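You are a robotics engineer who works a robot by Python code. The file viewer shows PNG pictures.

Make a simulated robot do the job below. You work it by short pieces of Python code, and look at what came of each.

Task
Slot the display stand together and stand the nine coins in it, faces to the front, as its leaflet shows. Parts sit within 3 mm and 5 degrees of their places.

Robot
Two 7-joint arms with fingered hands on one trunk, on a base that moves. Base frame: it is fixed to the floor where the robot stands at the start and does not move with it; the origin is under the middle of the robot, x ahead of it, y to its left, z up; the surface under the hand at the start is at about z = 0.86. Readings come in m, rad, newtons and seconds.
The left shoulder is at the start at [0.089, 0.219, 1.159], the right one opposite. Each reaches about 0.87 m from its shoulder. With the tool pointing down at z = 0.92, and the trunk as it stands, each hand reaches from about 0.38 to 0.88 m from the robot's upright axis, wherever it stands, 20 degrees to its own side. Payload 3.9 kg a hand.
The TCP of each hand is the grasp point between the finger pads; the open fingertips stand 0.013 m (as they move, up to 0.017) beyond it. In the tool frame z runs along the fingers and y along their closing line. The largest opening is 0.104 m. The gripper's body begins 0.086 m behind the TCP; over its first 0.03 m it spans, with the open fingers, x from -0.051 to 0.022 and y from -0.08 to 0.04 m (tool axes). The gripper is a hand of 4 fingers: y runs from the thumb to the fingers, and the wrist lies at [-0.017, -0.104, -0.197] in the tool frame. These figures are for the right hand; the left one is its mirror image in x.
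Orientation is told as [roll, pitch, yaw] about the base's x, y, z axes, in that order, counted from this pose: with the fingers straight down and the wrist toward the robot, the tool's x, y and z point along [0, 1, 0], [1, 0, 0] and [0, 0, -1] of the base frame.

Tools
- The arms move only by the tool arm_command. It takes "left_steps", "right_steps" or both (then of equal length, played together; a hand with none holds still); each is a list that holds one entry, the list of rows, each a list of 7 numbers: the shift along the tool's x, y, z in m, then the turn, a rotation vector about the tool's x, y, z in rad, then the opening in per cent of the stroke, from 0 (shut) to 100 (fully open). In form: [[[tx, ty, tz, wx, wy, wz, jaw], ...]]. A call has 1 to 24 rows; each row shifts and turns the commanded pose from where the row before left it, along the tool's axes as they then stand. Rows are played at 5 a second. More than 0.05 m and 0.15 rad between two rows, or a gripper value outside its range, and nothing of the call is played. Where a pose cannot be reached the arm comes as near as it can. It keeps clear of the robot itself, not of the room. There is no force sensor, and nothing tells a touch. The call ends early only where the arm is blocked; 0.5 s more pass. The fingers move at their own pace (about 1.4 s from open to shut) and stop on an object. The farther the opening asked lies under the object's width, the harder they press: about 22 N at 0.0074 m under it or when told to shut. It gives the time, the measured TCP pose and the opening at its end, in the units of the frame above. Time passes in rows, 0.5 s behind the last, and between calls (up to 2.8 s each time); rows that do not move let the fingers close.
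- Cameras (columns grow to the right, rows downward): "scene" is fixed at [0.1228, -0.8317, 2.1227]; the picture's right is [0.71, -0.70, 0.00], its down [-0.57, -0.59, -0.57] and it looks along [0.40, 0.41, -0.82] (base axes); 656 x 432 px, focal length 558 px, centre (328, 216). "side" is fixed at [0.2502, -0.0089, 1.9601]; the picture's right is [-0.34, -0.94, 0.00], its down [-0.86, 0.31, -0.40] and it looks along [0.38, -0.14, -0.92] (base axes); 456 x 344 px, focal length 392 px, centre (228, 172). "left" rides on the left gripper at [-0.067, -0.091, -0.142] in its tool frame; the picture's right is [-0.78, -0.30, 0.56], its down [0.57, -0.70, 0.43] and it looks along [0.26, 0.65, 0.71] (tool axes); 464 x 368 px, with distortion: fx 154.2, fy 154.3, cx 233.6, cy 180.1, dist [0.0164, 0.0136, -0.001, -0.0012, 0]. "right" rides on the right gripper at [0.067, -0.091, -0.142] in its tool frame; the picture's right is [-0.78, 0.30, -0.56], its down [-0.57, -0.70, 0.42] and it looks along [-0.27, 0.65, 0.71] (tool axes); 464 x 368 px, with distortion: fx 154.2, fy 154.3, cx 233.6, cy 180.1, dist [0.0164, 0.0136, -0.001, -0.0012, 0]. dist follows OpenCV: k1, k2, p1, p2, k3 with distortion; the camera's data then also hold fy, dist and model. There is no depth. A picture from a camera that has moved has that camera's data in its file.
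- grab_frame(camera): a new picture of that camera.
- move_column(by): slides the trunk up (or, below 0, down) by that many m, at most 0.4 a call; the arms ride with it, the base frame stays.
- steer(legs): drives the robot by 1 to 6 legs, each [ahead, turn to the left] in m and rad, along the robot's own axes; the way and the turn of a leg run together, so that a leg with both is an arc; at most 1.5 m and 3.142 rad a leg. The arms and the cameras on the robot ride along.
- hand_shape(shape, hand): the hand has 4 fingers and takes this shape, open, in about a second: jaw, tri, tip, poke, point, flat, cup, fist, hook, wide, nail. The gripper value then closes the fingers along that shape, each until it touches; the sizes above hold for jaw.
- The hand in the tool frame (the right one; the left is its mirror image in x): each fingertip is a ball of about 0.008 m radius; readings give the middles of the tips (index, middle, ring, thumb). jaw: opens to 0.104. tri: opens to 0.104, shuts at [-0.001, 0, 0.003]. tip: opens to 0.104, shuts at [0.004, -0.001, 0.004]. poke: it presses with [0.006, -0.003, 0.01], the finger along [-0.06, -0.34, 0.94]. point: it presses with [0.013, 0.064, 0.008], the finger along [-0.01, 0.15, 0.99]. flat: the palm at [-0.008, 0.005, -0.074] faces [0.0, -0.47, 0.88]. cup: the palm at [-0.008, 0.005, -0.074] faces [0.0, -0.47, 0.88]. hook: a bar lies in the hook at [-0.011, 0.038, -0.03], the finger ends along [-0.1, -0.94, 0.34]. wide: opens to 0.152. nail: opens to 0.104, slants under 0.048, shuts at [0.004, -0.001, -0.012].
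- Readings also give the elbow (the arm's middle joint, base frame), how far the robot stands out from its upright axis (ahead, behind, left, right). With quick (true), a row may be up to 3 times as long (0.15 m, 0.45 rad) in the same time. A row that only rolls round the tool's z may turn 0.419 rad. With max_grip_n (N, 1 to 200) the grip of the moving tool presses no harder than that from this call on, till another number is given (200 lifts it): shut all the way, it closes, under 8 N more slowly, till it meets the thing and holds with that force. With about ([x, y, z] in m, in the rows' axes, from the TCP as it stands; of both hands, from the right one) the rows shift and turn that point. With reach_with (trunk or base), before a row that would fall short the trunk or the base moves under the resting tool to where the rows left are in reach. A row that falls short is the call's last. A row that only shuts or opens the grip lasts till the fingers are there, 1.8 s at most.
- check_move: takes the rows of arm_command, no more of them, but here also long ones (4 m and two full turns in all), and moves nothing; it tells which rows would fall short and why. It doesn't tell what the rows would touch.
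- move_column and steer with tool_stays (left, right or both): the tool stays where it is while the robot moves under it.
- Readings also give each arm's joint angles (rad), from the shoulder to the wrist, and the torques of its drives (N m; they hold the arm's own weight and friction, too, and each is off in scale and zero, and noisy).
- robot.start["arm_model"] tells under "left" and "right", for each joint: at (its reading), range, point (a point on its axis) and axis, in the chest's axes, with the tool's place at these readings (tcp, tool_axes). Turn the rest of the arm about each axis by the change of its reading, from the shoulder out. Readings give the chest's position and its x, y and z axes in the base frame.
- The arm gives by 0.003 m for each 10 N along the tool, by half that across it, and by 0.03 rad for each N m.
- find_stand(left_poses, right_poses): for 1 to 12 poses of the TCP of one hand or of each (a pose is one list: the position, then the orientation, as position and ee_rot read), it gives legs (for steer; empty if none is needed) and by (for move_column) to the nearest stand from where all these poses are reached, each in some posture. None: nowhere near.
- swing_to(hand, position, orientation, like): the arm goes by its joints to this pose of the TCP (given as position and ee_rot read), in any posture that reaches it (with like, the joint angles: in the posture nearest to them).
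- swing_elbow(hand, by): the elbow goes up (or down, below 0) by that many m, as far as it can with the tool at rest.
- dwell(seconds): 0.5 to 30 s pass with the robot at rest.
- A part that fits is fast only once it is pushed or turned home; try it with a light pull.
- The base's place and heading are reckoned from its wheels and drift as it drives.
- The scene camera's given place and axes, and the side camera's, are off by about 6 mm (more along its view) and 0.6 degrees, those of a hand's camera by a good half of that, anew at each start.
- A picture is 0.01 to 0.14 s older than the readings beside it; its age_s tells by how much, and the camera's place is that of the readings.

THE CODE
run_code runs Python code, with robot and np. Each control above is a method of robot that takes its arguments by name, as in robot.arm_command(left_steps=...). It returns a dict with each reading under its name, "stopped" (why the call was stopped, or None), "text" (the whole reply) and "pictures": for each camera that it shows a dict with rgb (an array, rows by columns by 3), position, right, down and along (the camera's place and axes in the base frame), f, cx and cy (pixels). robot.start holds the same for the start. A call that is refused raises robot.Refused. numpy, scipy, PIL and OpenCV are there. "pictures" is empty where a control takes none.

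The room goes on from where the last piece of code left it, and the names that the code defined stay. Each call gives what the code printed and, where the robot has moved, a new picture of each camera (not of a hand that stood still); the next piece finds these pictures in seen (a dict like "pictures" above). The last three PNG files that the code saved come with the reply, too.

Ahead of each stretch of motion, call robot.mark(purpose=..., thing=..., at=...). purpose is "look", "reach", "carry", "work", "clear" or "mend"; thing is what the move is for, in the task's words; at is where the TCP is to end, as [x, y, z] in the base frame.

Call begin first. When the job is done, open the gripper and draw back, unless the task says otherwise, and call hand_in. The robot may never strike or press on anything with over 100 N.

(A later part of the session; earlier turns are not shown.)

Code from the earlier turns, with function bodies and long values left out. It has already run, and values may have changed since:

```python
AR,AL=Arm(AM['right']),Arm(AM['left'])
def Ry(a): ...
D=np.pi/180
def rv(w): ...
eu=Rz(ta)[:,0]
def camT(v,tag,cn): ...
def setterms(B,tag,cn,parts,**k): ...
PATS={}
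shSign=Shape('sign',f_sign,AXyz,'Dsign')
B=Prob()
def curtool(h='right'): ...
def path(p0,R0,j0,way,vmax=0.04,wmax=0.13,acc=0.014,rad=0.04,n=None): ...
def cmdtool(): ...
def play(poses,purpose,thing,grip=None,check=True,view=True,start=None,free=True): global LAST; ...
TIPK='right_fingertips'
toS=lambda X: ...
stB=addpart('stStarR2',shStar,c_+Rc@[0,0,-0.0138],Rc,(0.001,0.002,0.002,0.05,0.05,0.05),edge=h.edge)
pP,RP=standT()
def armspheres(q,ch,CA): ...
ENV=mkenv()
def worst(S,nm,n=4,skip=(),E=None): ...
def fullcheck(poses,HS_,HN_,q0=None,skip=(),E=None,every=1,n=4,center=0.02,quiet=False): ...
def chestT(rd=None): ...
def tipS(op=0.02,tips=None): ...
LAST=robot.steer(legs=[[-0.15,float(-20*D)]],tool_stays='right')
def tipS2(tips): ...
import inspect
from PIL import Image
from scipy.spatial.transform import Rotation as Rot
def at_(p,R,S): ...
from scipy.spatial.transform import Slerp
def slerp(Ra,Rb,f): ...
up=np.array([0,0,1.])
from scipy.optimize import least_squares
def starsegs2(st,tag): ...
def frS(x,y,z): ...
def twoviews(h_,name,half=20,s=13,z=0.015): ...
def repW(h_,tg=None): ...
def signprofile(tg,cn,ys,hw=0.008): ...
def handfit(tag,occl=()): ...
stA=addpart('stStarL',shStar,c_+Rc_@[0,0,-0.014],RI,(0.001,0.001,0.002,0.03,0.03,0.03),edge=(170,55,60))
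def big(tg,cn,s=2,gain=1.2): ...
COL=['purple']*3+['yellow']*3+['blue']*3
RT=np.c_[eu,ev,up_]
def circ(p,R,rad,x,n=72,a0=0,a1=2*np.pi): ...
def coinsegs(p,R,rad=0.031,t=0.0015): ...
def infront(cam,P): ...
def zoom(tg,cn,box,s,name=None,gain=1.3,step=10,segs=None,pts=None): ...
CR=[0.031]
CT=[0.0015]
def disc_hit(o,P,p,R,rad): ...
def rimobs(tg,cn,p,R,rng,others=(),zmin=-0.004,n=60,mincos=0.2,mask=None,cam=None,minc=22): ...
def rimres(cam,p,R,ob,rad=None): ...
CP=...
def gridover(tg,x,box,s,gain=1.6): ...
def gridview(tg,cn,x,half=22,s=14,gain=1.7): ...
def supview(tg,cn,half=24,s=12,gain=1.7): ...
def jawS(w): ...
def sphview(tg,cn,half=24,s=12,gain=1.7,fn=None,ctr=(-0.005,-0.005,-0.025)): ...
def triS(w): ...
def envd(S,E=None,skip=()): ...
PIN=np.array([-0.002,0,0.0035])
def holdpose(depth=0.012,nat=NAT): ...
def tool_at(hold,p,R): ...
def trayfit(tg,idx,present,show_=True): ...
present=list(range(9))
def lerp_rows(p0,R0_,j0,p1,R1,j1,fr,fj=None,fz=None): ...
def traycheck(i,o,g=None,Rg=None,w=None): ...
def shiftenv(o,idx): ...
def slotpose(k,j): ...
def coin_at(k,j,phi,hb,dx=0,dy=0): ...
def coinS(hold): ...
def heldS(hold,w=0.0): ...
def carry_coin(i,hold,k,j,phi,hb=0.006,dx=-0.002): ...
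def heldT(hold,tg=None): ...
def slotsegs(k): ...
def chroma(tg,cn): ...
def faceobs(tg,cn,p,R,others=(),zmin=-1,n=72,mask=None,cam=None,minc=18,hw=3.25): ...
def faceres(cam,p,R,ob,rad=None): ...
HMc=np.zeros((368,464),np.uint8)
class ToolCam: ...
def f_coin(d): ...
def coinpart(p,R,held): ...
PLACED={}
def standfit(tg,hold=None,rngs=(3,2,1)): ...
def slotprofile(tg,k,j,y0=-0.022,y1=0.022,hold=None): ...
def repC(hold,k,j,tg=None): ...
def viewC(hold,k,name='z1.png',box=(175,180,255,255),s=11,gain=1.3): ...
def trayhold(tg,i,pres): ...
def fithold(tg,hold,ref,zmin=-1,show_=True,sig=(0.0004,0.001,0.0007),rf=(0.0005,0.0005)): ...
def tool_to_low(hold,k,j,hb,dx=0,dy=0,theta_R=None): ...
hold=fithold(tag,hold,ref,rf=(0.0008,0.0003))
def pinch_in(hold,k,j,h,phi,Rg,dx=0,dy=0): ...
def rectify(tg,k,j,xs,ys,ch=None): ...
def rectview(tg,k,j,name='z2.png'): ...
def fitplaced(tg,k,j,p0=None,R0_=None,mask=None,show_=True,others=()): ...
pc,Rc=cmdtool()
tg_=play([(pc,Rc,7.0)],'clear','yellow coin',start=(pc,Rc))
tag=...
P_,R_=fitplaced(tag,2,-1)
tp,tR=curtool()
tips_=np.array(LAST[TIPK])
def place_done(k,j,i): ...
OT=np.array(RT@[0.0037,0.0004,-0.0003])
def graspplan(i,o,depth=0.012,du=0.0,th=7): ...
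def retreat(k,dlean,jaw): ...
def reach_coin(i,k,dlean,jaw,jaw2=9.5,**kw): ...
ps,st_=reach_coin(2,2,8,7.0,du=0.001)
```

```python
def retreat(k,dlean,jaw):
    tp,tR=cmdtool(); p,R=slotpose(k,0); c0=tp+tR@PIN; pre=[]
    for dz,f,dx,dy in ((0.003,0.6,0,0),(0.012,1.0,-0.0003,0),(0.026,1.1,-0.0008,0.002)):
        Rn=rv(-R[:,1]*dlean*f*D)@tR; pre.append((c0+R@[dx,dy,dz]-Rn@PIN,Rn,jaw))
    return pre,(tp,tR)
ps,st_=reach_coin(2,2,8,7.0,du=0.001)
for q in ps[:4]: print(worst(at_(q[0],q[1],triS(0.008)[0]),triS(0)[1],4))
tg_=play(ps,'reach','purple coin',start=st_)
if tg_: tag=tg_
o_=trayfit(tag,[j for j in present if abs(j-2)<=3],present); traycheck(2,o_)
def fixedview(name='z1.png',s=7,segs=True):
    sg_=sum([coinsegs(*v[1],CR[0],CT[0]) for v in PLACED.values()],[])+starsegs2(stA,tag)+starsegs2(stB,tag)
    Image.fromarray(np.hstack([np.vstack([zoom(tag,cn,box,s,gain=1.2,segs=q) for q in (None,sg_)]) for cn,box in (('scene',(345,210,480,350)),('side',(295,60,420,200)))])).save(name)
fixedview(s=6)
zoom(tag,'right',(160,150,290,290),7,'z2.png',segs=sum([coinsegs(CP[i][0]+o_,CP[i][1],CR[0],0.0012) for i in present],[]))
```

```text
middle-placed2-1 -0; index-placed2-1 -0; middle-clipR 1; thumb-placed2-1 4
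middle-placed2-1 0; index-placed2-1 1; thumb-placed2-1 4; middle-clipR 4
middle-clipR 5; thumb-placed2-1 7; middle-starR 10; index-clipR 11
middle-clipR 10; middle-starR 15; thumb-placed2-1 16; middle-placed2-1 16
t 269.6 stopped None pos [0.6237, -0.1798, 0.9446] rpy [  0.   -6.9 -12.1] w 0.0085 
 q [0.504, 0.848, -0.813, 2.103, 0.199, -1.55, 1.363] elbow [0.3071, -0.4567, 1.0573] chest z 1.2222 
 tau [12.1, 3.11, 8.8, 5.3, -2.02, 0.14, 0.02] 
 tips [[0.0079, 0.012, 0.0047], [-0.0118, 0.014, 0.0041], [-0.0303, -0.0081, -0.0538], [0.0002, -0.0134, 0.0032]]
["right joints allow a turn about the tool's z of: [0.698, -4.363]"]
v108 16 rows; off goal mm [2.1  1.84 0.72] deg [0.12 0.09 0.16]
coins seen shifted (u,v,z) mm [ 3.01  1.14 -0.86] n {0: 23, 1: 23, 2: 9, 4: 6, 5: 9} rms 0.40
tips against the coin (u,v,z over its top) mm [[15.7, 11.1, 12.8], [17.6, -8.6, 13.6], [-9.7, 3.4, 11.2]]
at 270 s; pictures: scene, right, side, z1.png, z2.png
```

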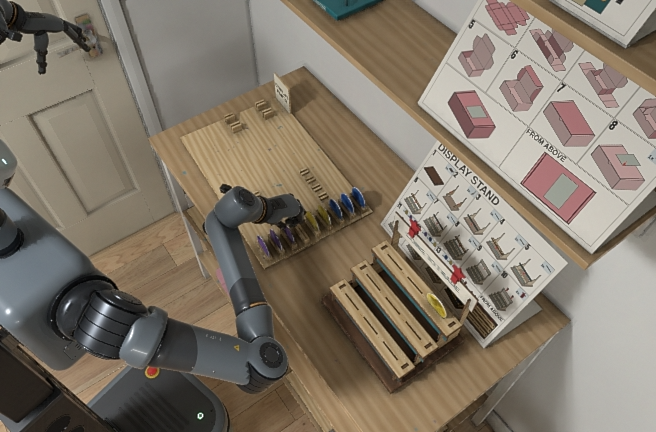

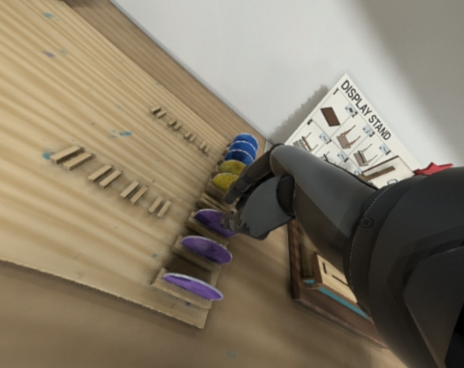

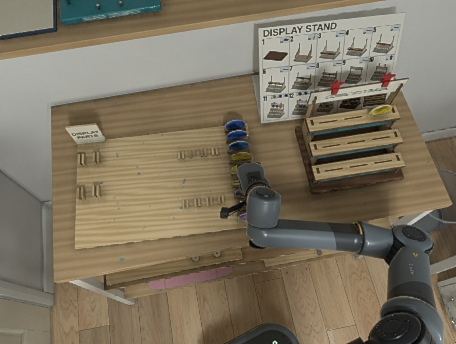

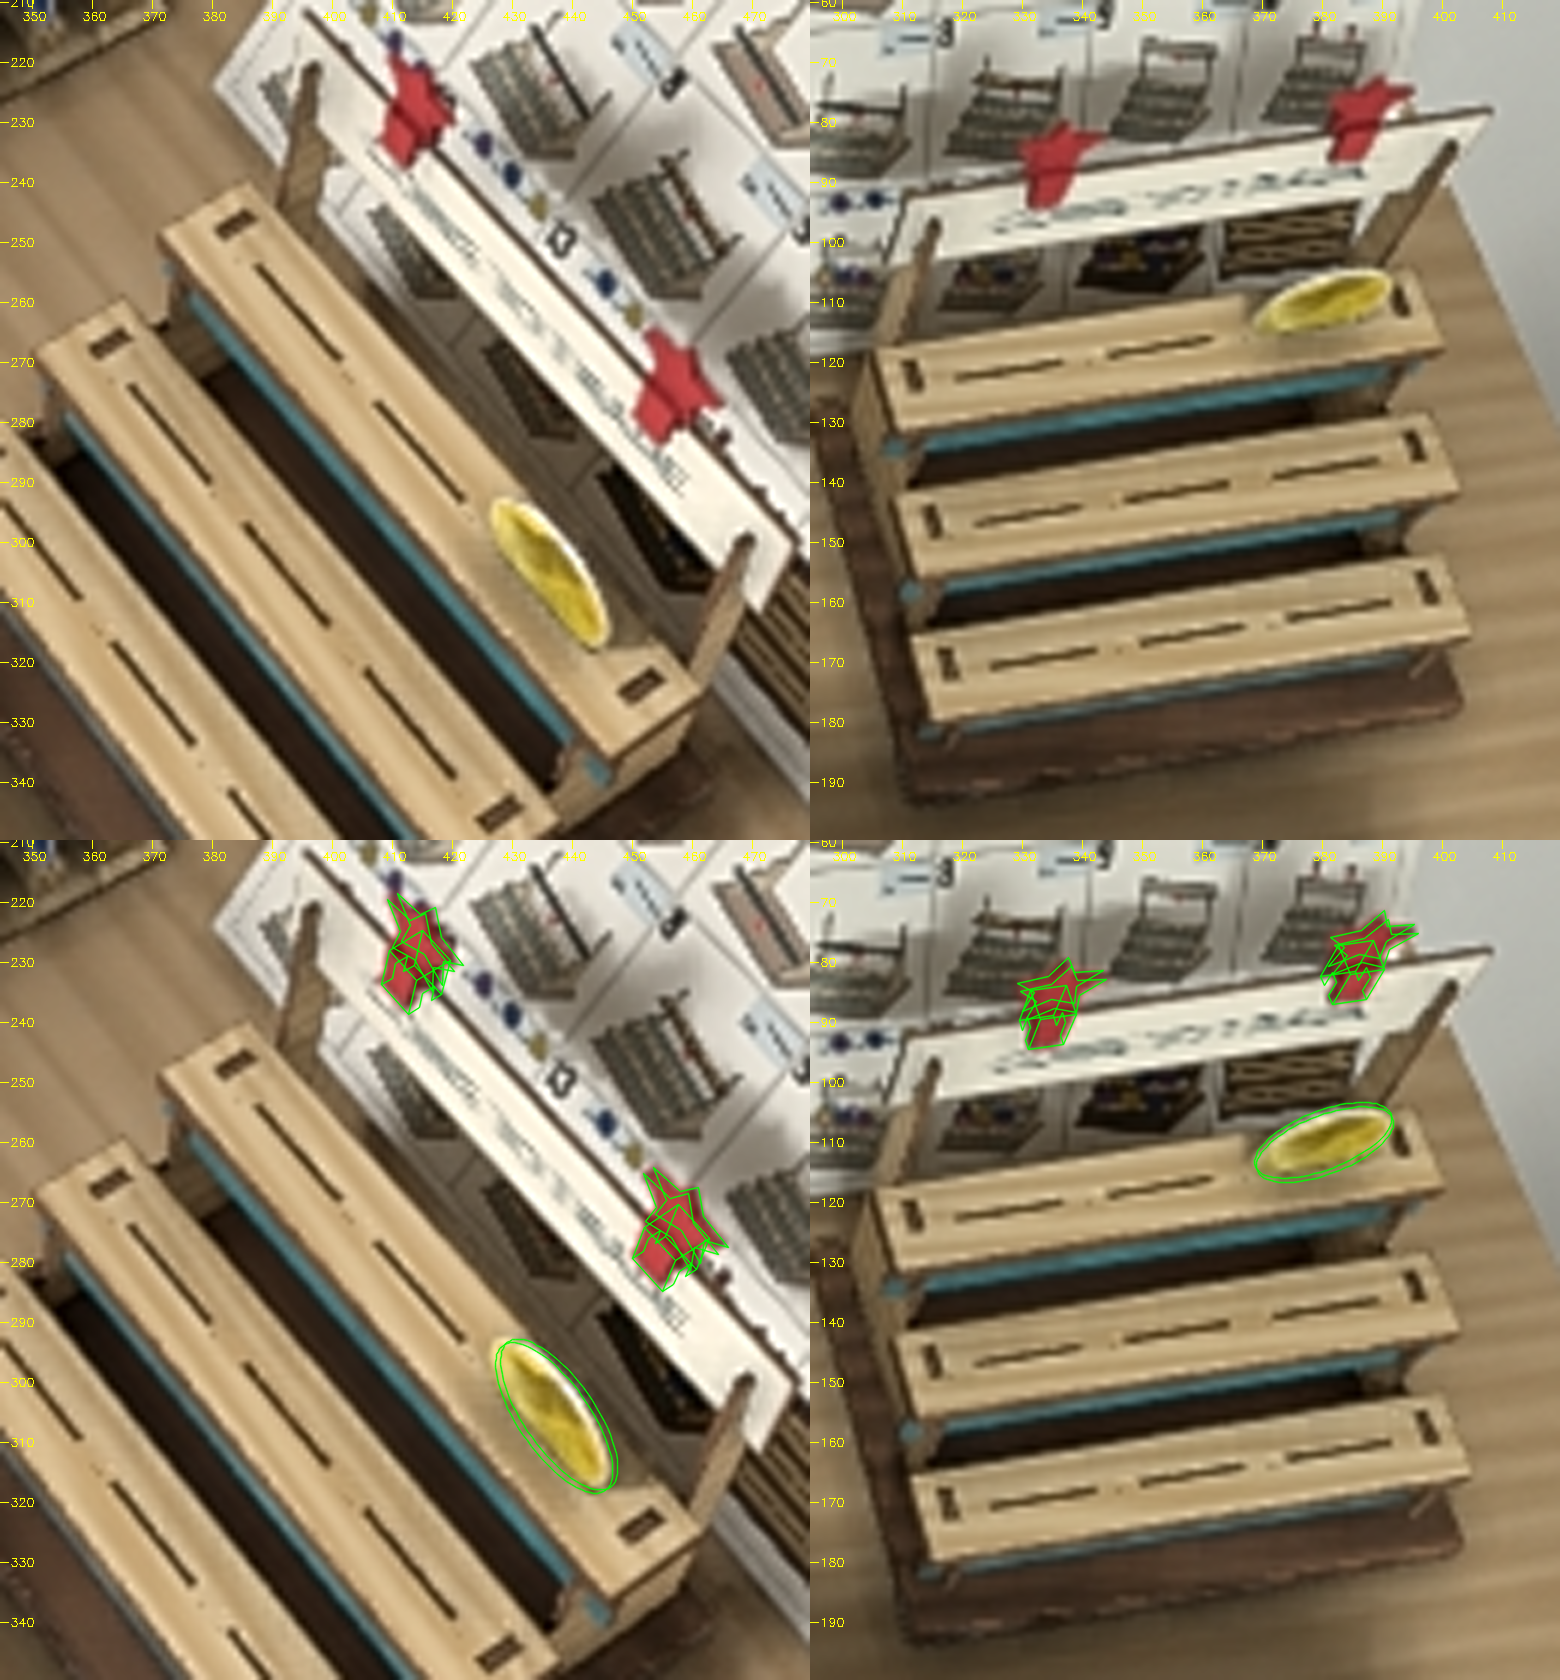

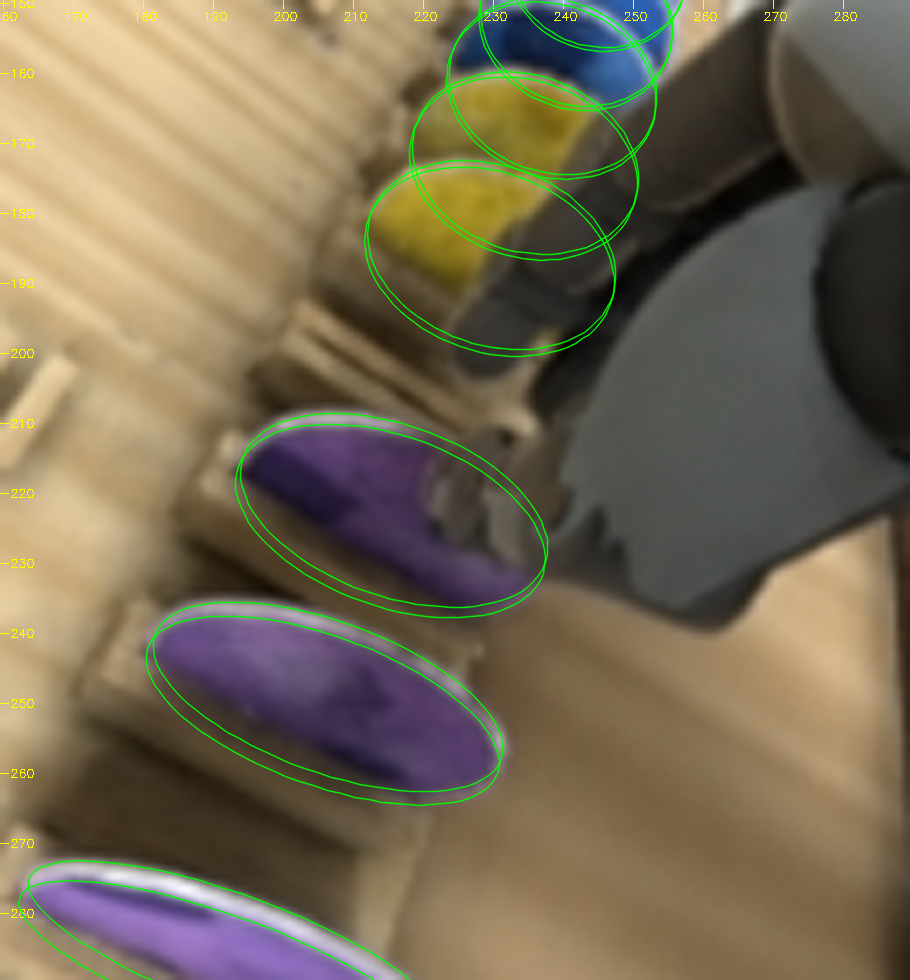

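```python
def fitplaced2(views,k,j,show_=True,dep=(0.013,0.003),x0=None,occ=True):
    """views: (tag,camera,mask or None)"""
    p,R=slotpose(k,j); x=np.array([2*D,dep[0],0,0]) if x0 is None else np.array(x0); cams=[camT(B.v,t_,cn) for t_,cn,_ in views]; others=[v[1] for kk,v in PLACED.items() if kk!=(k,j)] if occ else []
    def pose(x): Rc=R@Ry(-x[0]); return p+R@[x[3],x[2],-0.006]+Rc[:,2]*(CR[0]+0.006-x[1]),Rc
    for rng in (2,1.5,1.2):
        ro=[rimobs(t_,cn,*pose(x),rng,others,zmin=-0.012,n=60 if cn=='right' else 36,mask=m,cam=cam,minc=15) for (t_,cn,m),cam in zip(views,cams)]
        res=least_squares(lambda x:np.concatenate([rimres(cam,*pose(x),o)/0.35 for cam,o in zip(cams,ro) if o]+[(x-[0,dep[0],0,0])/[0.3,dep[1],0.003,0.0004]]),x,loss='soft_l1',x_scale=[0.02,1e-3,1e-3,1e-3]); x=res.x
    if show_: print('in slot',(k,j),'lean %.1f depth %.1f side %.1f x %.1f'%tuple(x*[1/D,1e3,1e3,1e3]),'n',[len(o) for o in ro],'sd',(np.sqrt(np.diag(np.linalg.inv(res.jac.T@res.jac)))*[1/D,1e3,1e3,1e3]).round(1),'rms %.2f'%np.sqrt(np.mean(res.fun**2)))
    return pose(x)
P_,R_=fitplaced2([(tag,'scene',None),(tag,'side',None)],2,-1)
fitplaced2([(tag,'scene',None),(tag,'side',None)],2,-1,dep=(0.012,0.0002)); fitplaced2([(tag,'scene',None),(tag,'side',None)],2,-1,dep=(0.0146,0.0002))
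fitplaced2([(tag,'scene',None),(tag,'side',None),('v107','right',HMc)],2,-1)
# the same fit on the coins still in the tray shows the fixed cameras' own bias
for cn in ('scene','side'):
    cam=camT(B.v,'v99',cn); o=np.zeros(3); idx=[0,1,6,7,8]
    for rng in (2,1.2):
        OB={i:rimobs('v99',cn,CP[i][0]+o,CP[i][1],rng,n=36,cam=cam) for i in idx}
        o=least_squares(lambda x:np.concatenate([rimres(cam,CP[i][0]+x,CP[i][1],b)/0.35 for i,b in OB.items() if b]+[x/0.003]),o,loss='soft_l1',x_scale=1e-3).x
    print(cn,(RT.T@o*1000).round(1))
```

```text
in slot (2, -1) lean 4.0 depth 11.1 side 2.1 x -0.7 n [16, 15] sd [1.3 1.6 0.5 0.9] rms 0.75
in slot (2, -1) lean 3.5 depth 12.0 side 2.1 x -0.8 n [16, 15] sd [1.1 0.2 0.5 1. ] rms 0.78
in slot (2, -1) lean 2.6 depth 14.6 side 2.7 x -0.4 n [16, 13] sd [0.8 0.2 0.5 0.7] rms 0.83
in slot (2, -1) lean 4.3 depth 10.6 side 2.0 x -0.6 n [15, 15, 7] sd [1.  0.8 0.5 0.8] rms 0.83
scene [ 1.8  3.4 -4. ]
side [ 1.1 -0.7 -2.1]
at 270 s; pictures: none, as the robot has not moved
```

```python
Image.fromarray(np.vstack([zoom('v102','right',(0,310,160,368),10,gain=1.5),zoom('v102','right',(10,185,170,275),10,gain=1.5)])).save('z1.png')
Image.fromarray(np.hstack([zoom('v98','right',(245,215,345,300),9,gain=2.0),zoom('v49','right',(195,80,295,165),9,gain=1.3)])).save('z2.png')
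for t_ in ('v102','v98'):
    cam=camT(B.v,t_,'right'); print(t_,(toS(cam.t)*1000).round(0))
```

```text
v102 [-104.   -5.  278.]
v98 [ 23. 151. 386.]
at 270 s; pictures: z1.png, z2.png
```

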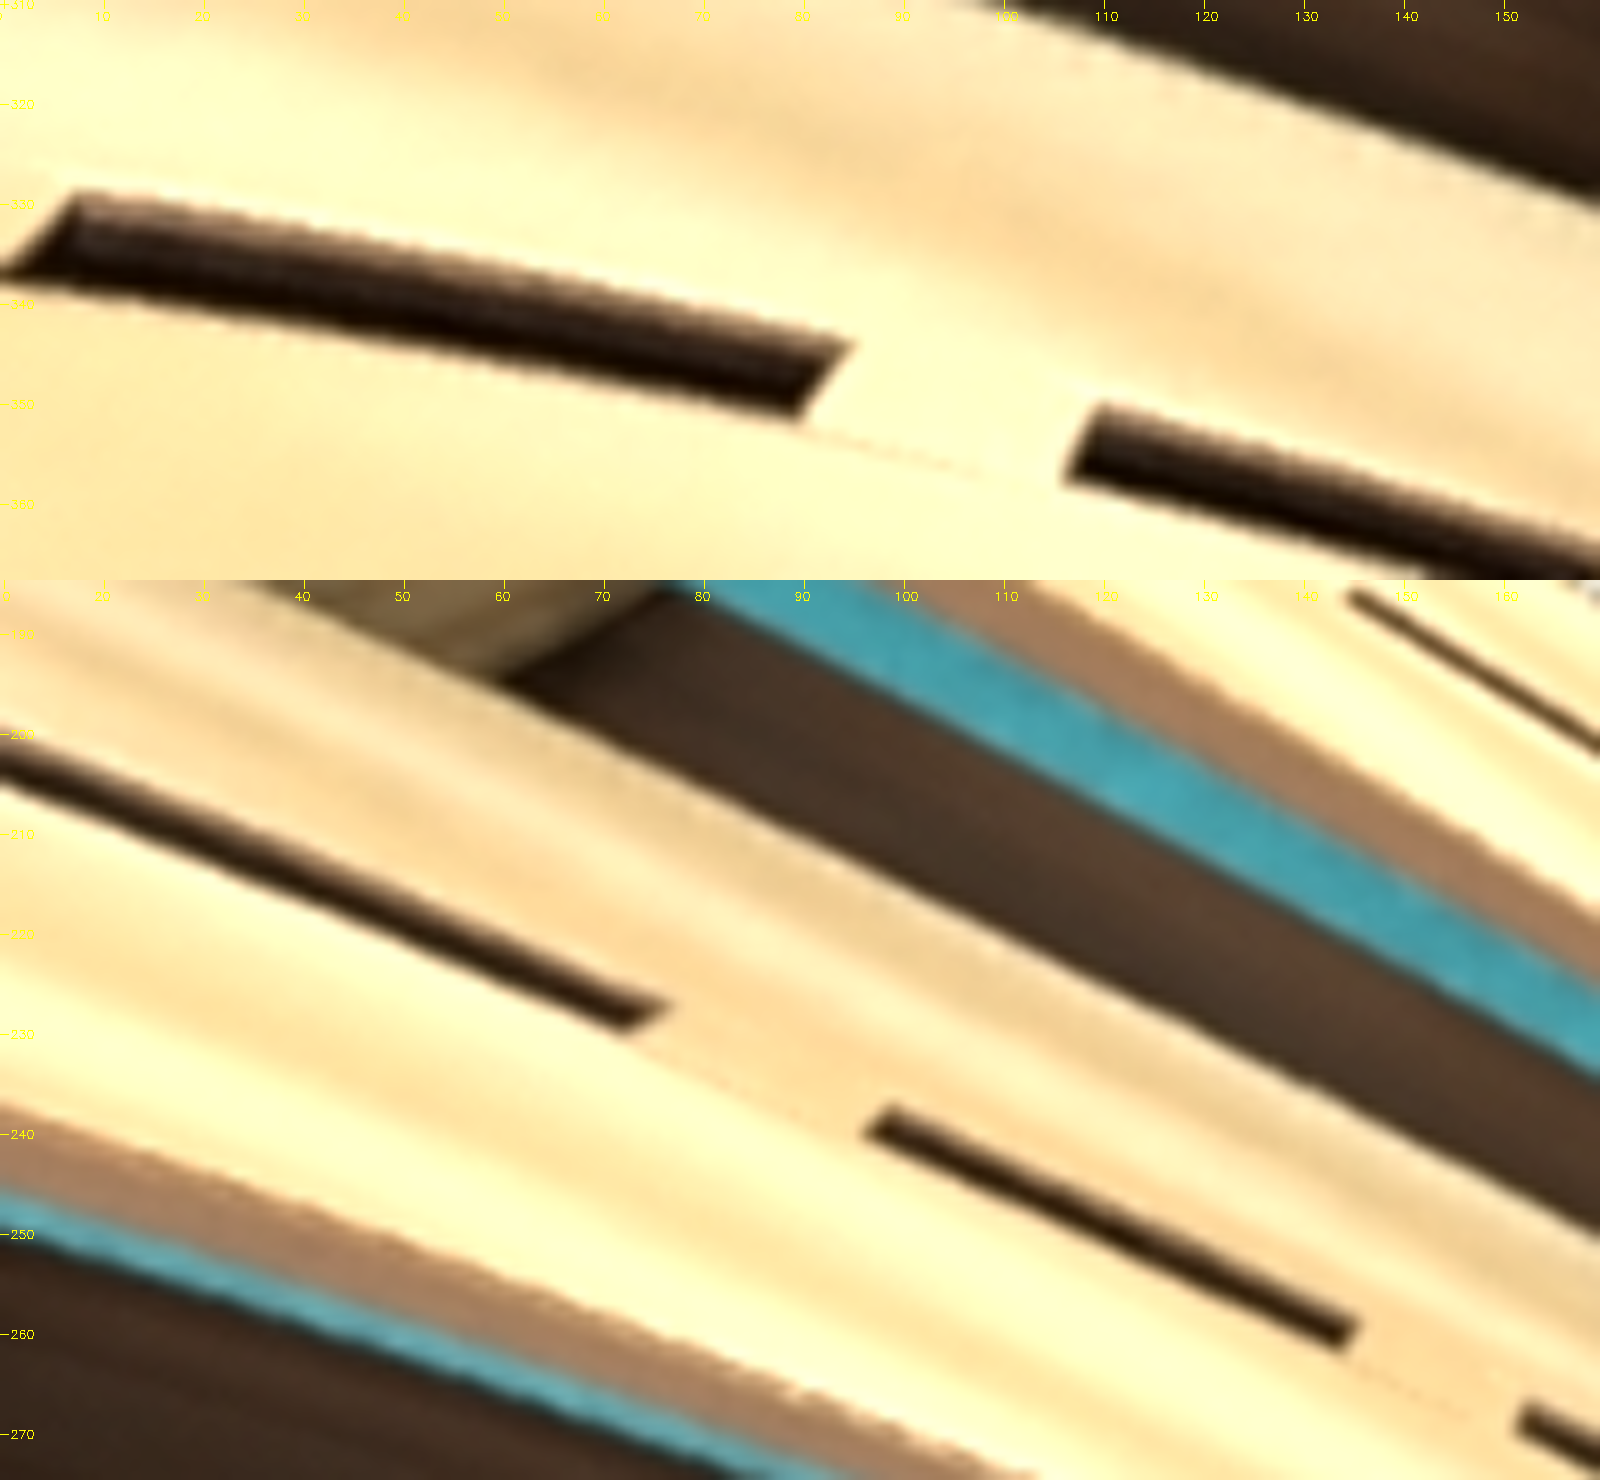

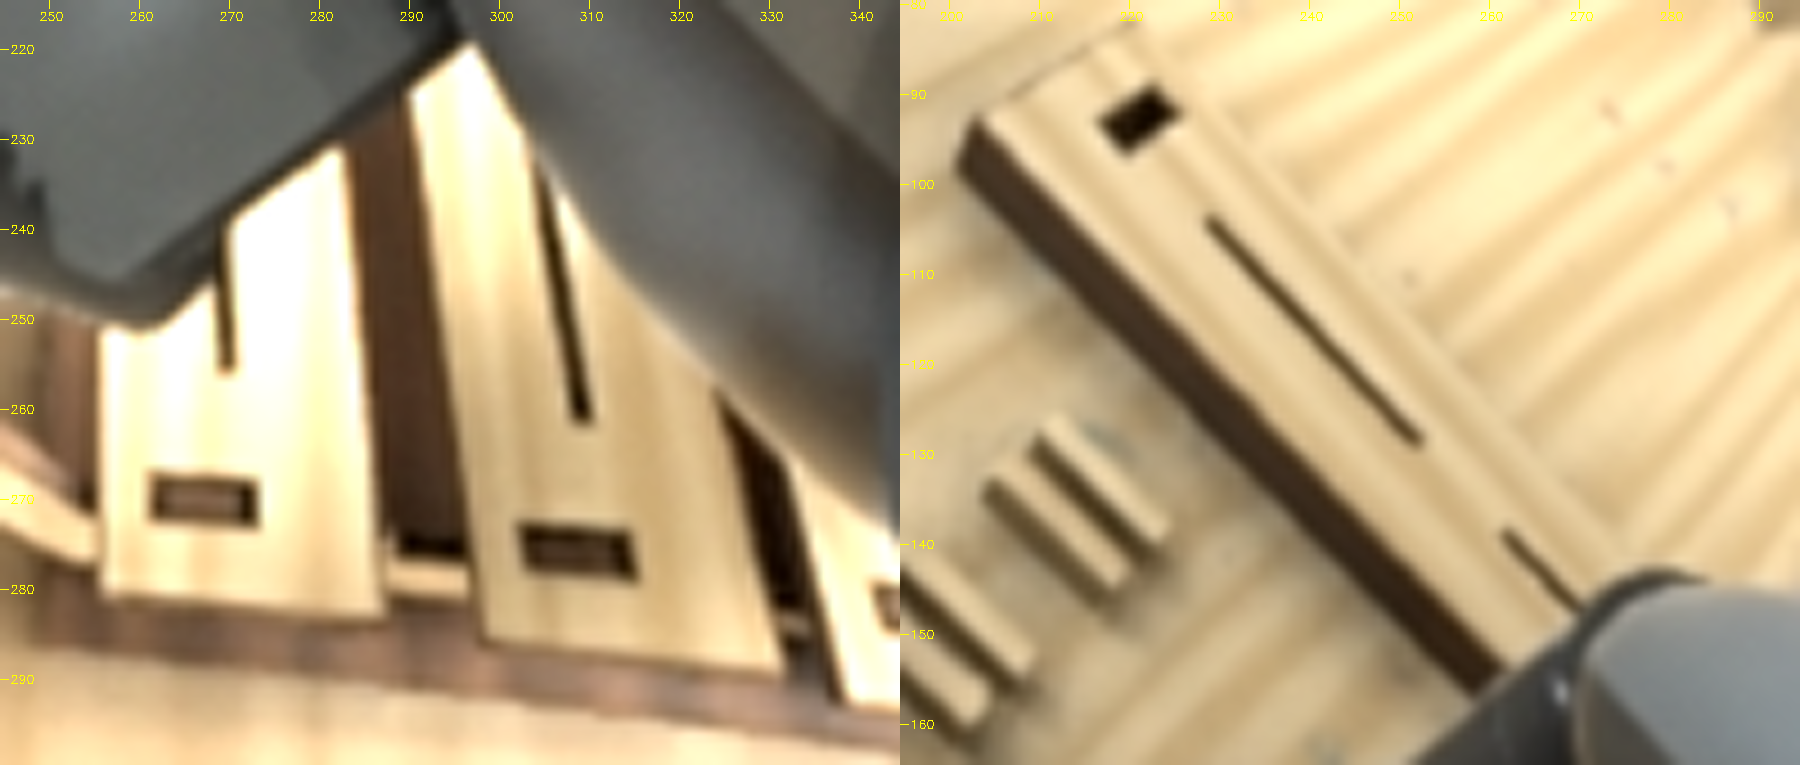

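```python
xs=np.arange(-0.005,0.00501,0.0004)
print((xs*1000).round(1).tolist())
for k,j in ((0,0),(0,-1),(1,1),(1,0)):
    r_=rectify('v102',k,j,xs,np.linspace(-0.01,0.02,31) if (k,j)!=(1,1) else np.linspace(-0.022,-0.005,20)).mean(1); print(k,j,(r_@[0.299,0.587,0.114]).round(0).astype(int).tolist())
ys=np.arange(0.022,0.0311,0.0005)
for k,j in ((0,0),(1,0),(2,0)):
    for sg in (1,-1): print(k,j,sg,(rectify('v102',k,j,np.linspace(-0.001,0.0005,4),sg*ys).mean(0)@[0.299,0.587,0.114]).round(0).astype(int).tolist())
print((ys*1000).round(1).tolist())
```

```text
[-5.0, -4.6, -4.2, -3.8, -3.4, -3.0, -2.6, -2.2, -1.8, -1.4, -1.0, -0.6, -0.2, 0.2, 0.6, 1.0, 1.4, 1.8, 2.2, 2.6, 3.0, 3.4, 3.8, 4.2, 4.6, 5.0]
0 0 [165, 166, 166, 166, 166, 165, 155, 111, 51, 16, 9, 13, 22, 25, 30, 52, 75, 97, 142, 178, 177, 171, 171, 171, 172, 172]
0 -1 [45, 62, 80, 97, 114, 124, 127, 102, 58, 21, 8, 12, 19, 22, 30, 52, 76, 101, 139, 167, 169, 162, 158, 155, 153, 151]
1 1 [176, 177, 178, 179, 178, 172, 154, 123, 86, 53, 32, 24, 27, 36, 50, 66, 86, 108, 130, 148, 156, 156, 154, 152, 150, 149]
1 0 [168, 167, 165, 164, 162, 157, 142, 117, 86, 57, 36, 26, 27, 36, 50, 66, 83, 101, 121, 137, 148, 151, 150, 149, 149, 150]
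0 0 1 [21, 22, 21, 21, 19, 16, 19, 42, 80, 125, 117, 82, 41, 40, 0, 0, 0, 0, 0]
0 0 -1 [17, 17, 18, 18, 16, 15, 19, 36, 71, 117, 155, 174, 178, 177, 176, 174, 174, 173, 173]
1 0 1 [37, 38, 39, 38, 36, 36, 44, 63, 92, 122, 143, 152, 153, 153, 153, 153, 153, 153, 153]
1 0 -1 [34, 34, 34, 33, 32, 32, 35, 46, 66, 92, 118, 138, 148, 151, 151, 150, 150, 150, 150]
2 0 1 [71, 71, 70, 68, 69, 72, 81, 97, 120, 143, 162, 172, 177, 177, 176, 176, 175, 175, 175]
2 0 -1 [70, 69, 68, 67, 65, 64, 66, 75, 91, 111, 131, 149, 162, 168, 169, 168, 167, 166, 166]
[22.0, 22.5, 23.0, 23.5, 24.0, 24.5, 25.0, 25.5, 26.0, 26.5, 27.0, 27.5, 28.0, 28.5, 29.0, 29.5, 30.0, 30.5, 31.0]
at 270 s; pictures: none, as the robot has not moved
```

```python
def grab_coin(i,o,jaw=9.5,depth=0.012,du=0.0005,th=7,go=True):
    g,Rg=graspplan(i,o,depth,du,th); tp,tR=curtool(); S_,N_=triS(0.0115)
    print('move',(RT.T@(g-tp)*1000).round(1),'clear:',worst(at_(g,Rg,S_),N_,3,skip=('coin%d'%i,),E=shiftenv(o,present)))
    ps=lerp_rows(tp,tR,jaw,g,Rg,jaw,[0.7,1,1,1],fz=[0.18,0.52,0.85,1])+[(g,Rg,0.0)]
    return play(ps,'reach',COL[i]+' coin',grip=10) if go else ps
tg_=grab_coin(2,o_)
if tg_: tag=tg_
present.remove(2); ENV.pop('coin2')
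h0=trayhold(tag,2,present); ref=(PIN-h0[0])@h0[1]
zoom(tag,'right',(170,160,280,270),8,'z2.png',segs=coinsegs(*heldT(h0),CR[0],CT[0]))
```

```text
move [ -3.2  -1.2 -24.5] clear: thumb-coin1 2; thumb-holders 12; index-holders 14
t 271.5 stopped None pos [0.6188, -0.1826, 0.9192] rpy [  0.   -6.9 -12.1] w 0.0003 
 q [0.466, 0.843, -0.841, 2.08, 0.15, -1.503, 1.382] elbow [0.3, -0.4549, 1.0515] chest z 1.2222 
 tau [11.09, 3.5, 8.77, 5.22, -2.07, 0.1, 0.07] 
 tips [[0.0072, 0.0053, 0.0052], [-0.0109, 0.0067, 0.0042], [-0.0301, -0.0082, -0.0544], [0.0006, -0.0079, 0.003]]
["right joints allow a turn about the tool's z of: [0.698, -4.363]"]
v109 5 rows; off goal mm [ 0.67 -0.62  0.12] deg [0.26 0.05 0.28]
coins seen shifted (u,v,z) mm [ 4.8   1.15 -1.4 ] n {0: 23, 1: 10, 4: 8, 5: 10} rms 0.46
in tray: hold [-1.9 -2.9 22.7] pitch 7.2 yaw 0.1 PIN in coin: depth 12.1 side -0.2 off 0.5 tips mid [-0.6 -1.   3.8] n 19 moved [-0.7 -0.6 -0.  -0.8  0.1]
at 271 s; pictures: scene, right, side, z2.png
```

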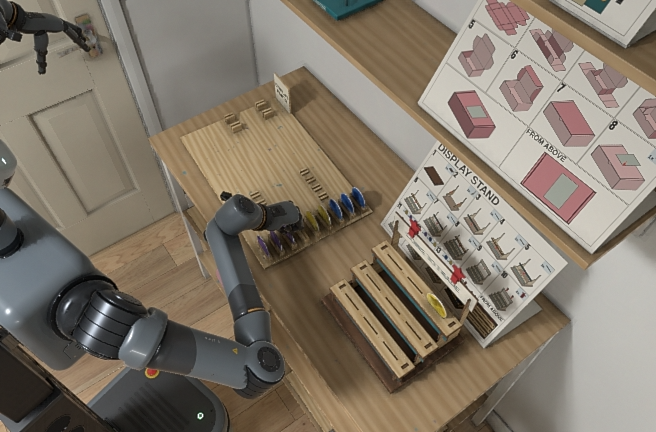

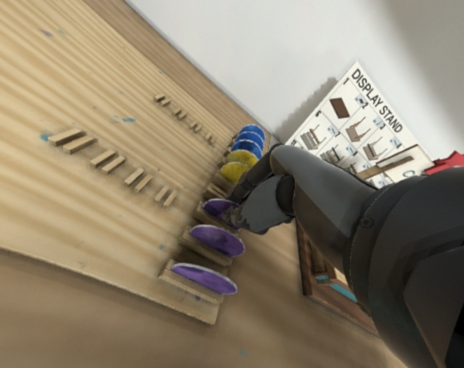

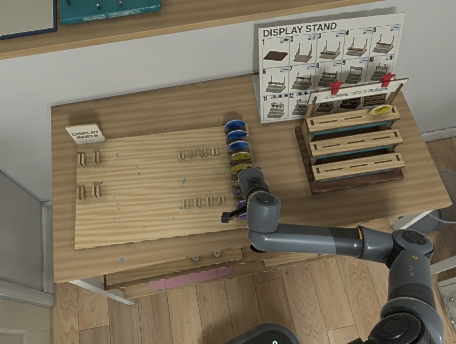

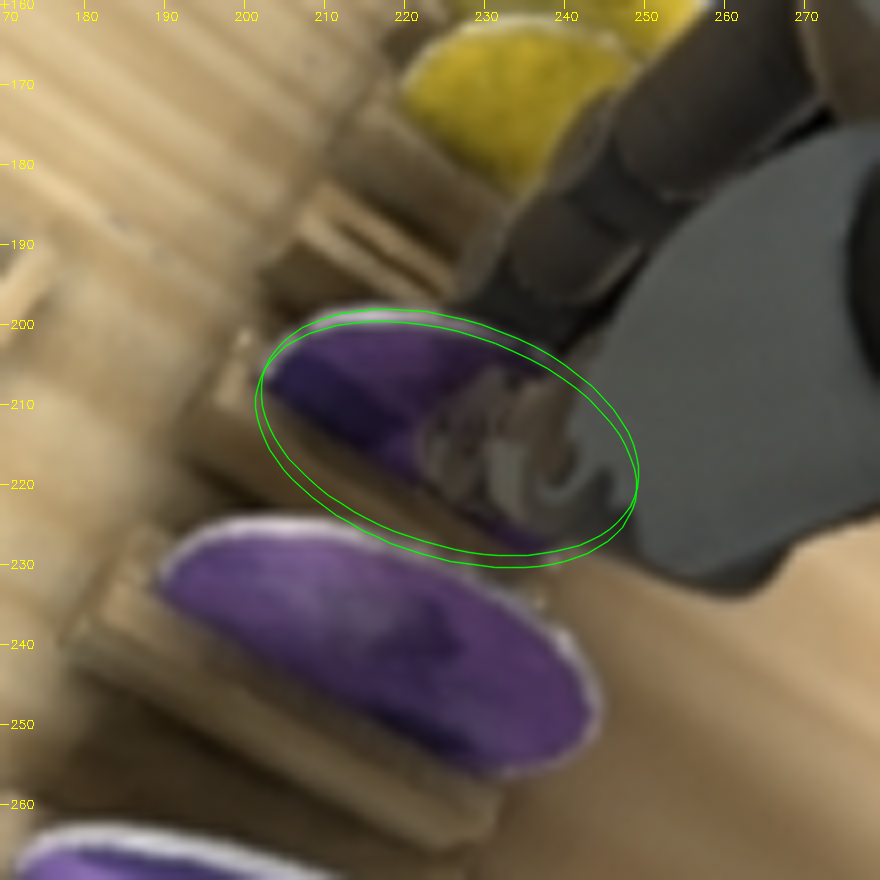

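```python
hold=h0
ps,st_=carry_coin(2,hold,2,0,13.3,hb=0.003,dx=0.0005); print(len(ps))
def minclear(ps,S_,N_,skip=(),start=0):
    ch,CA=chestT(); q=np.array(LAST['right_joint angles']); res={}; mm=9
    for i,(p,R,*_) in enumerate(ps):
        q,e,m,_=AR.ik(CA.T@(p-ch),CA.T@R,q,center=0.02,it=30); q,e,m,_=AR.ik(CA.T@(p-ch),CA.T@R,q,center=0,it=20); mm=min(mm,m)
        if i<start: continue
        Sa,na=armspheres(q,ch,CA); S=np.vstack([at_(p,R,S_),Sa]); nm=list(N_)+na; dd,ks=envd(S,None,skip)
        for a,b in zip(*np.where(dd<0.02)):
            k=nm[b]+'-'+ks[a]
            if dd[a,b]<res.get(k,(1,))[0]: res[k]=(dd[a,b],i)
    print('margin %.2f;'%mm,'; '.join('%s %.0f@%d'%(k,v[0]*1000,v[1]) for k,v in sorted(res.items(),key=lambda a:a[1][0])[:8]))
minclear(ps,*heldS(hold),start=3)
for q in ps[:4]: print((RT.T@(q[0]-st_[0])*1000).round(1),np.linalg.norm(Rot.from_matrix(st_[1].T@q[1]).as_rotvec())/D)
```

```text
13
margin 0.29; COIN-shelf2 2@12; COIN-placed2-1 13@12; middle-sign 16@12; COIN-riser2 20@12
[0. 0. 7.] 0.0
[ 0.   0.  17.9] 1.595099699641531e-13
[ 0.3 -0.5 44.2] 0.03864694534141513
[ 10.4 -17.1  74. ] 1.371104305464209
at 271 s; pictures: none, as the robot has not moved
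```

```python
ps,st_=carry_coin(2,hold,2,0,13.3,hb=0.0045,dx=0.0003)
tg_=play(ps,'carry','purple coin',start=st_)
if tg_: tag=tg_
def measure(hold,ref,k,j):
    hold=fithold(tag,hold,ref,rf=(0.0008,0.0004)); standfit(tag,hold); repC(hold,k,j)
    print('slit',[(np.array(slotprofile(tag,k,jj,hold=hold))*[1000,1000,1]).round(2).tolist() for jj in (-1,0,1) if (k,jj) not in PLACED])
    viewC(hold,k); rectview(tag,k,j); return hold
hold=measure(hold,ref,2,0)
```

```text
t 274.6 stopped None pos [0.6838, -0.533, 1.0466] rpy [  0.4 -20.5  -9.6] w 0.0003 
 q [-0.161, 1.344, 0.099, 1.887, 0.695, -0.759, 0.805] elbow [0.1711, -0.5688, 1.1598] chest z 1.2247 
 tau [8.24, 8.8, 11.81, 1.51, -1.66, 0.49, 0.1] 
 tips [[0.007, 0.0037, 0.0042], [-0.0105, 0.0045, 0.0027], [-0.0293, -0.0044, -0.0641], [-0.0003, -0.0076, 0.0013]]
["right joints allow a turn about the tool's z of: [1.745, -0.349]"]
v110 13 rows; off goal mm [2.4  0.29 1.82] deg [ 0.14 -0.02  0.31]
hold [-2.1 -2.3 22.6] pitch 5.7 yaw 0.5 depth 12.3 side 0.1 off 0.4 border 0.82 n 11 48 rms 0.20 sd [0.3 0.4 0.5 0.5 0.8 0.3]
Traceback (most recent call last):
  File "code253", line 8, in <module>
    hold=measure(hold,ref,2,0)
  File "code253", line 5, in measure
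    hold=fithold(tag,hold,ref,rf=(0.0008,0.0004)); standfit(tag,hold); repC(hold,k,j)
                                                   ~~~~~~~~^^^^^^^^^^
  File "code237", line 33, in standfit
    setterms(B,tg,'right',[sL,sR]+stT+stR,rng=rng,step=4,occl=oc+[stA,stA.clip,stB,stB.clip,plate])
    ~~~~~~~~^^^^^^^^^^^^^^^^^^^^^^^^^^^^^^^^^^^^^^^^^^^^^^^^^^^^^^^^^^^^^^^^^^^^^^^^^^^^^^^^^^^^^^^
TypeError: measure() got an unexpected keyword argument 'rng'
at 275 s; pictures: scene, right, side
```

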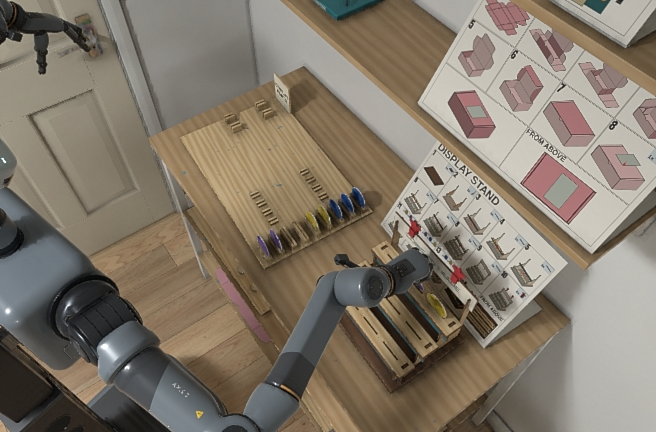

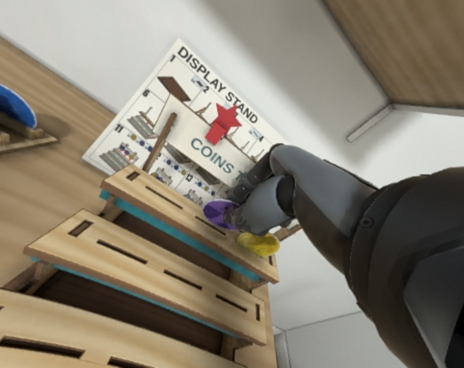

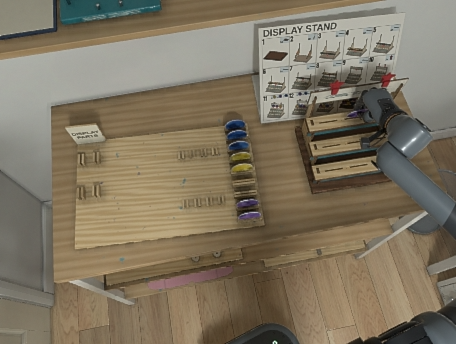

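```python
hovermeasure=measure
import gc,linecache,types
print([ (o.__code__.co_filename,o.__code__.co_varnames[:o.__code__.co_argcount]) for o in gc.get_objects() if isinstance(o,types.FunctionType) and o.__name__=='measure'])
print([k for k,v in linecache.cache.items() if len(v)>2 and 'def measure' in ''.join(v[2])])
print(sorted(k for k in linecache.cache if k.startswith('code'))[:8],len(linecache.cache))
import dis
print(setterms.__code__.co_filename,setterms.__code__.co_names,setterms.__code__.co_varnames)
dis.dis(setterms)
```

```text
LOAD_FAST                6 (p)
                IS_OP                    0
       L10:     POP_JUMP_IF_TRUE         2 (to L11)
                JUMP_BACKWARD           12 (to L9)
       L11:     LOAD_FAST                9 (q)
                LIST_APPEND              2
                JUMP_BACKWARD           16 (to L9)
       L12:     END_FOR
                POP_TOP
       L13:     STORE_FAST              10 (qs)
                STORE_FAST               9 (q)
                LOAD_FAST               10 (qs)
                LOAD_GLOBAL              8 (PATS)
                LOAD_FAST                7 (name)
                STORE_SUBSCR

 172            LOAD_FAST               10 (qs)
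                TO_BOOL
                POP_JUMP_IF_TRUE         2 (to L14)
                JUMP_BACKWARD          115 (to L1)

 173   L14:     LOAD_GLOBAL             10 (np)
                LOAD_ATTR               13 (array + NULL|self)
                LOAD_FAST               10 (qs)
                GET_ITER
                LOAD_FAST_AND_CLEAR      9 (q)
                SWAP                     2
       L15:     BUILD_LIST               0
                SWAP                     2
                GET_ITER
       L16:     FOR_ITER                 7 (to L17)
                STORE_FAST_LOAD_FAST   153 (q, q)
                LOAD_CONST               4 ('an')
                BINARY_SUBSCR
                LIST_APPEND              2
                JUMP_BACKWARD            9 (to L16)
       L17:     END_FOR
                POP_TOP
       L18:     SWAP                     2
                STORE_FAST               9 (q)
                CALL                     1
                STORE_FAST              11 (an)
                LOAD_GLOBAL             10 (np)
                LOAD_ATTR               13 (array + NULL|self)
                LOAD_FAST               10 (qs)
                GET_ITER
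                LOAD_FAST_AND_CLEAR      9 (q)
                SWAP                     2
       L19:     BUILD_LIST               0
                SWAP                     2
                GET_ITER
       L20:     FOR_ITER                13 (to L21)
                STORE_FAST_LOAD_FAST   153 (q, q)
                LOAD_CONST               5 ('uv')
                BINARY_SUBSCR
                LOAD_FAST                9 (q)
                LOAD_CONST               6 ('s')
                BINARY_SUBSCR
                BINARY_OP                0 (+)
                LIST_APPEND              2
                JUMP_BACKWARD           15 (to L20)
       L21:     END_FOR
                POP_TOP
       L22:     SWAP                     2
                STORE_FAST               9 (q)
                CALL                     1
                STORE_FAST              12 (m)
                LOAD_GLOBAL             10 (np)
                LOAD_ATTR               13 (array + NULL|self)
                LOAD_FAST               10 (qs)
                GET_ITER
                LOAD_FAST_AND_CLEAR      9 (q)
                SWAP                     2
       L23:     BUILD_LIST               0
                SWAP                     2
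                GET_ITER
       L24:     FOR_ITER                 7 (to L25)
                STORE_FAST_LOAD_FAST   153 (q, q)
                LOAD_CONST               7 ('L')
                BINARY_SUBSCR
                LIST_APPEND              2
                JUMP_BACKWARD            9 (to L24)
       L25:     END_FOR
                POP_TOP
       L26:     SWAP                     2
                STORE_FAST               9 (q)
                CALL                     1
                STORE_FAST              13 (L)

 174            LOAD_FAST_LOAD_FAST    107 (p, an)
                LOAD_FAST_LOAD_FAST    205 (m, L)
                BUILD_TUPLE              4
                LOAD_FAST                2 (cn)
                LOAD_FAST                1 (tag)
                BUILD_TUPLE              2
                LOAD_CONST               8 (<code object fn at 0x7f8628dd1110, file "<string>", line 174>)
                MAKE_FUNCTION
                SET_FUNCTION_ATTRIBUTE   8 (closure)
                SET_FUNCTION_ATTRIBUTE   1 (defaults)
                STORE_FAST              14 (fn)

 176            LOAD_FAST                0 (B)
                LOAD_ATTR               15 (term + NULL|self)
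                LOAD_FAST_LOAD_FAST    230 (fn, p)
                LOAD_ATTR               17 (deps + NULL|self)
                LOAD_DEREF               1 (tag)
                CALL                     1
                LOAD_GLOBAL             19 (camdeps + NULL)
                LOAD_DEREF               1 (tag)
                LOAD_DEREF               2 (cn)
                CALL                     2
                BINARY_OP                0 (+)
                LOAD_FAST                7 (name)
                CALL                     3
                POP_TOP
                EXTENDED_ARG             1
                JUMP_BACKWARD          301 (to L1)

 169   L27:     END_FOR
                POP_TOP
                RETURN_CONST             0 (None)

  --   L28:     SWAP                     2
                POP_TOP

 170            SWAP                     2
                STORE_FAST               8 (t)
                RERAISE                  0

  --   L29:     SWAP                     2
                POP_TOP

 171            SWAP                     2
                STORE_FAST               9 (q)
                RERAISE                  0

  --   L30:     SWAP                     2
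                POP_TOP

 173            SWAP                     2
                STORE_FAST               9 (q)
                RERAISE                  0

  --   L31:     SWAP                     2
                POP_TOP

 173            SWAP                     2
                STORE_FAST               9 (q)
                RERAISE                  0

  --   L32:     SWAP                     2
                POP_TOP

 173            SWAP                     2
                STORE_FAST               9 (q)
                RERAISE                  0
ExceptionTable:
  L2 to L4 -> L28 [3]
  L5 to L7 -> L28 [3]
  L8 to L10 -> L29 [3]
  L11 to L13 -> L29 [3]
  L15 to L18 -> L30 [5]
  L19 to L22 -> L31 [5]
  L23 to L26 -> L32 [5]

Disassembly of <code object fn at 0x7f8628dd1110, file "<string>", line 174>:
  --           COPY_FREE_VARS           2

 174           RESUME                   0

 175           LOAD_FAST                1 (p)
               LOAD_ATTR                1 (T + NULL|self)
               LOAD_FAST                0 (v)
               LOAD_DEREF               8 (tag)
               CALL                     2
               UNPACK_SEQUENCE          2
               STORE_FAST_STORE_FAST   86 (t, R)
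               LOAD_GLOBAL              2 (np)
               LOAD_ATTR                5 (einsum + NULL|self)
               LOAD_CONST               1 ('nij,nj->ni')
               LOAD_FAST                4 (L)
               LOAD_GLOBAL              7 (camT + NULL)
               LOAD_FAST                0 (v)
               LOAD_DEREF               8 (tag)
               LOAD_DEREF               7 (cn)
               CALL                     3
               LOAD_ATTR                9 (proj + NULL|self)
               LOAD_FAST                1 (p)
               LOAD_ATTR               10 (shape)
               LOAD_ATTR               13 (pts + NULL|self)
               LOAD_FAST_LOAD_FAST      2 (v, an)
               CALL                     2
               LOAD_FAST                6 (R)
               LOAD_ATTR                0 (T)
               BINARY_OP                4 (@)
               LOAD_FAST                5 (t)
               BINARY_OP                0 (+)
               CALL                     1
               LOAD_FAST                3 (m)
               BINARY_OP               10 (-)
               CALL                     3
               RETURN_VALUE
at 275 s; pictures: none, as the robot has not moved
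```

```python
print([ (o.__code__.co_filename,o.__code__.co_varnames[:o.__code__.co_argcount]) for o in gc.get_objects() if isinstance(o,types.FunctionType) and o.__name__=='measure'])
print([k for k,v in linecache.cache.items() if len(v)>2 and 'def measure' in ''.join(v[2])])
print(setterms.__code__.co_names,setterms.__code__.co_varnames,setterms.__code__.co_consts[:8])
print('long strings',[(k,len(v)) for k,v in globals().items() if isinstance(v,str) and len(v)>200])
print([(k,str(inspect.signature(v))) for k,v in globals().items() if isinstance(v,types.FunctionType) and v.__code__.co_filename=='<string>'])
print([a for a in dir(shSign) if not a.startswith('_')])
q=list(PATS.values())[-1]; print(len(PATS),len(q), {k:(np.shape(v) if np.ndim(v) else v) for k,v in q[0].items()} if q else None)
import os; print(os.listdir('.')[:50])
```

```text
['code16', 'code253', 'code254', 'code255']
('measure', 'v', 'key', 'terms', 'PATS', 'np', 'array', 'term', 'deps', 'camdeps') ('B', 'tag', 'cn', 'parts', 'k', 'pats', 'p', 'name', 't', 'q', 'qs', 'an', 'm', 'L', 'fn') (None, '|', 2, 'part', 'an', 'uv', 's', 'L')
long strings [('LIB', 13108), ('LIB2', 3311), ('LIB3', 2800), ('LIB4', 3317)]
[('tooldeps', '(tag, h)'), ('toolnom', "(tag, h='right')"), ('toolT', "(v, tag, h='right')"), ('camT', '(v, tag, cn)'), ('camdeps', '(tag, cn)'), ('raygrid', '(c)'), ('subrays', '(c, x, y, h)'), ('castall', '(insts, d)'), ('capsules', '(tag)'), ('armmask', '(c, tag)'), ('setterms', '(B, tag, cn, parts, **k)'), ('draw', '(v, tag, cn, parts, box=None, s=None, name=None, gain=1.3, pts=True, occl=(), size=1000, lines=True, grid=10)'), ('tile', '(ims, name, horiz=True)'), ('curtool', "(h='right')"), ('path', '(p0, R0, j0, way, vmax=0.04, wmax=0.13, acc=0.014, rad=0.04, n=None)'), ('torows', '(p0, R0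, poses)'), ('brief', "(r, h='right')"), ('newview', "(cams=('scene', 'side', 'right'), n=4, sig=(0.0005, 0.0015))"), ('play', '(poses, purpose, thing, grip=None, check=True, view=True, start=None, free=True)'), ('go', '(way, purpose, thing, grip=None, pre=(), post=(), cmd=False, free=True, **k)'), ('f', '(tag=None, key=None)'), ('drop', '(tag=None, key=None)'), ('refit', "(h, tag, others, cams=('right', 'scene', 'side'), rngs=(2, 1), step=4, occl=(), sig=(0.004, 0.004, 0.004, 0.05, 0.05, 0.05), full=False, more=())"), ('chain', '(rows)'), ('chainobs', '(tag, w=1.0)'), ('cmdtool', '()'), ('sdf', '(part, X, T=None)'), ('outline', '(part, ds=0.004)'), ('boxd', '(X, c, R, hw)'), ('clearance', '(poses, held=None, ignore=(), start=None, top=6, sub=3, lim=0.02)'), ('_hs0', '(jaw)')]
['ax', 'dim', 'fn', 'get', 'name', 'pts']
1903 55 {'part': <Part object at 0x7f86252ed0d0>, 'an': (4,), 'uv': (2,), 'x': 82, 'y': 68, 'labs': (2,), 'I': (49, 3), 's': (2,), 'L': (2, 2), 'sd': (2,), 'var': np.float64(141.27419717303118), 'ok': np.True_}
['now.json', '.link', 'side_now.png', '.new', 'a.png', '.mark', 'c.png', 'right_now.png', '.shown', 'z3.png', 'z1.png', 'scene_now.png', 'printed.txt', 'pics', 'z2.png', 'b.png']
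at 275 s; pictures: none, as the robot has not moved
```

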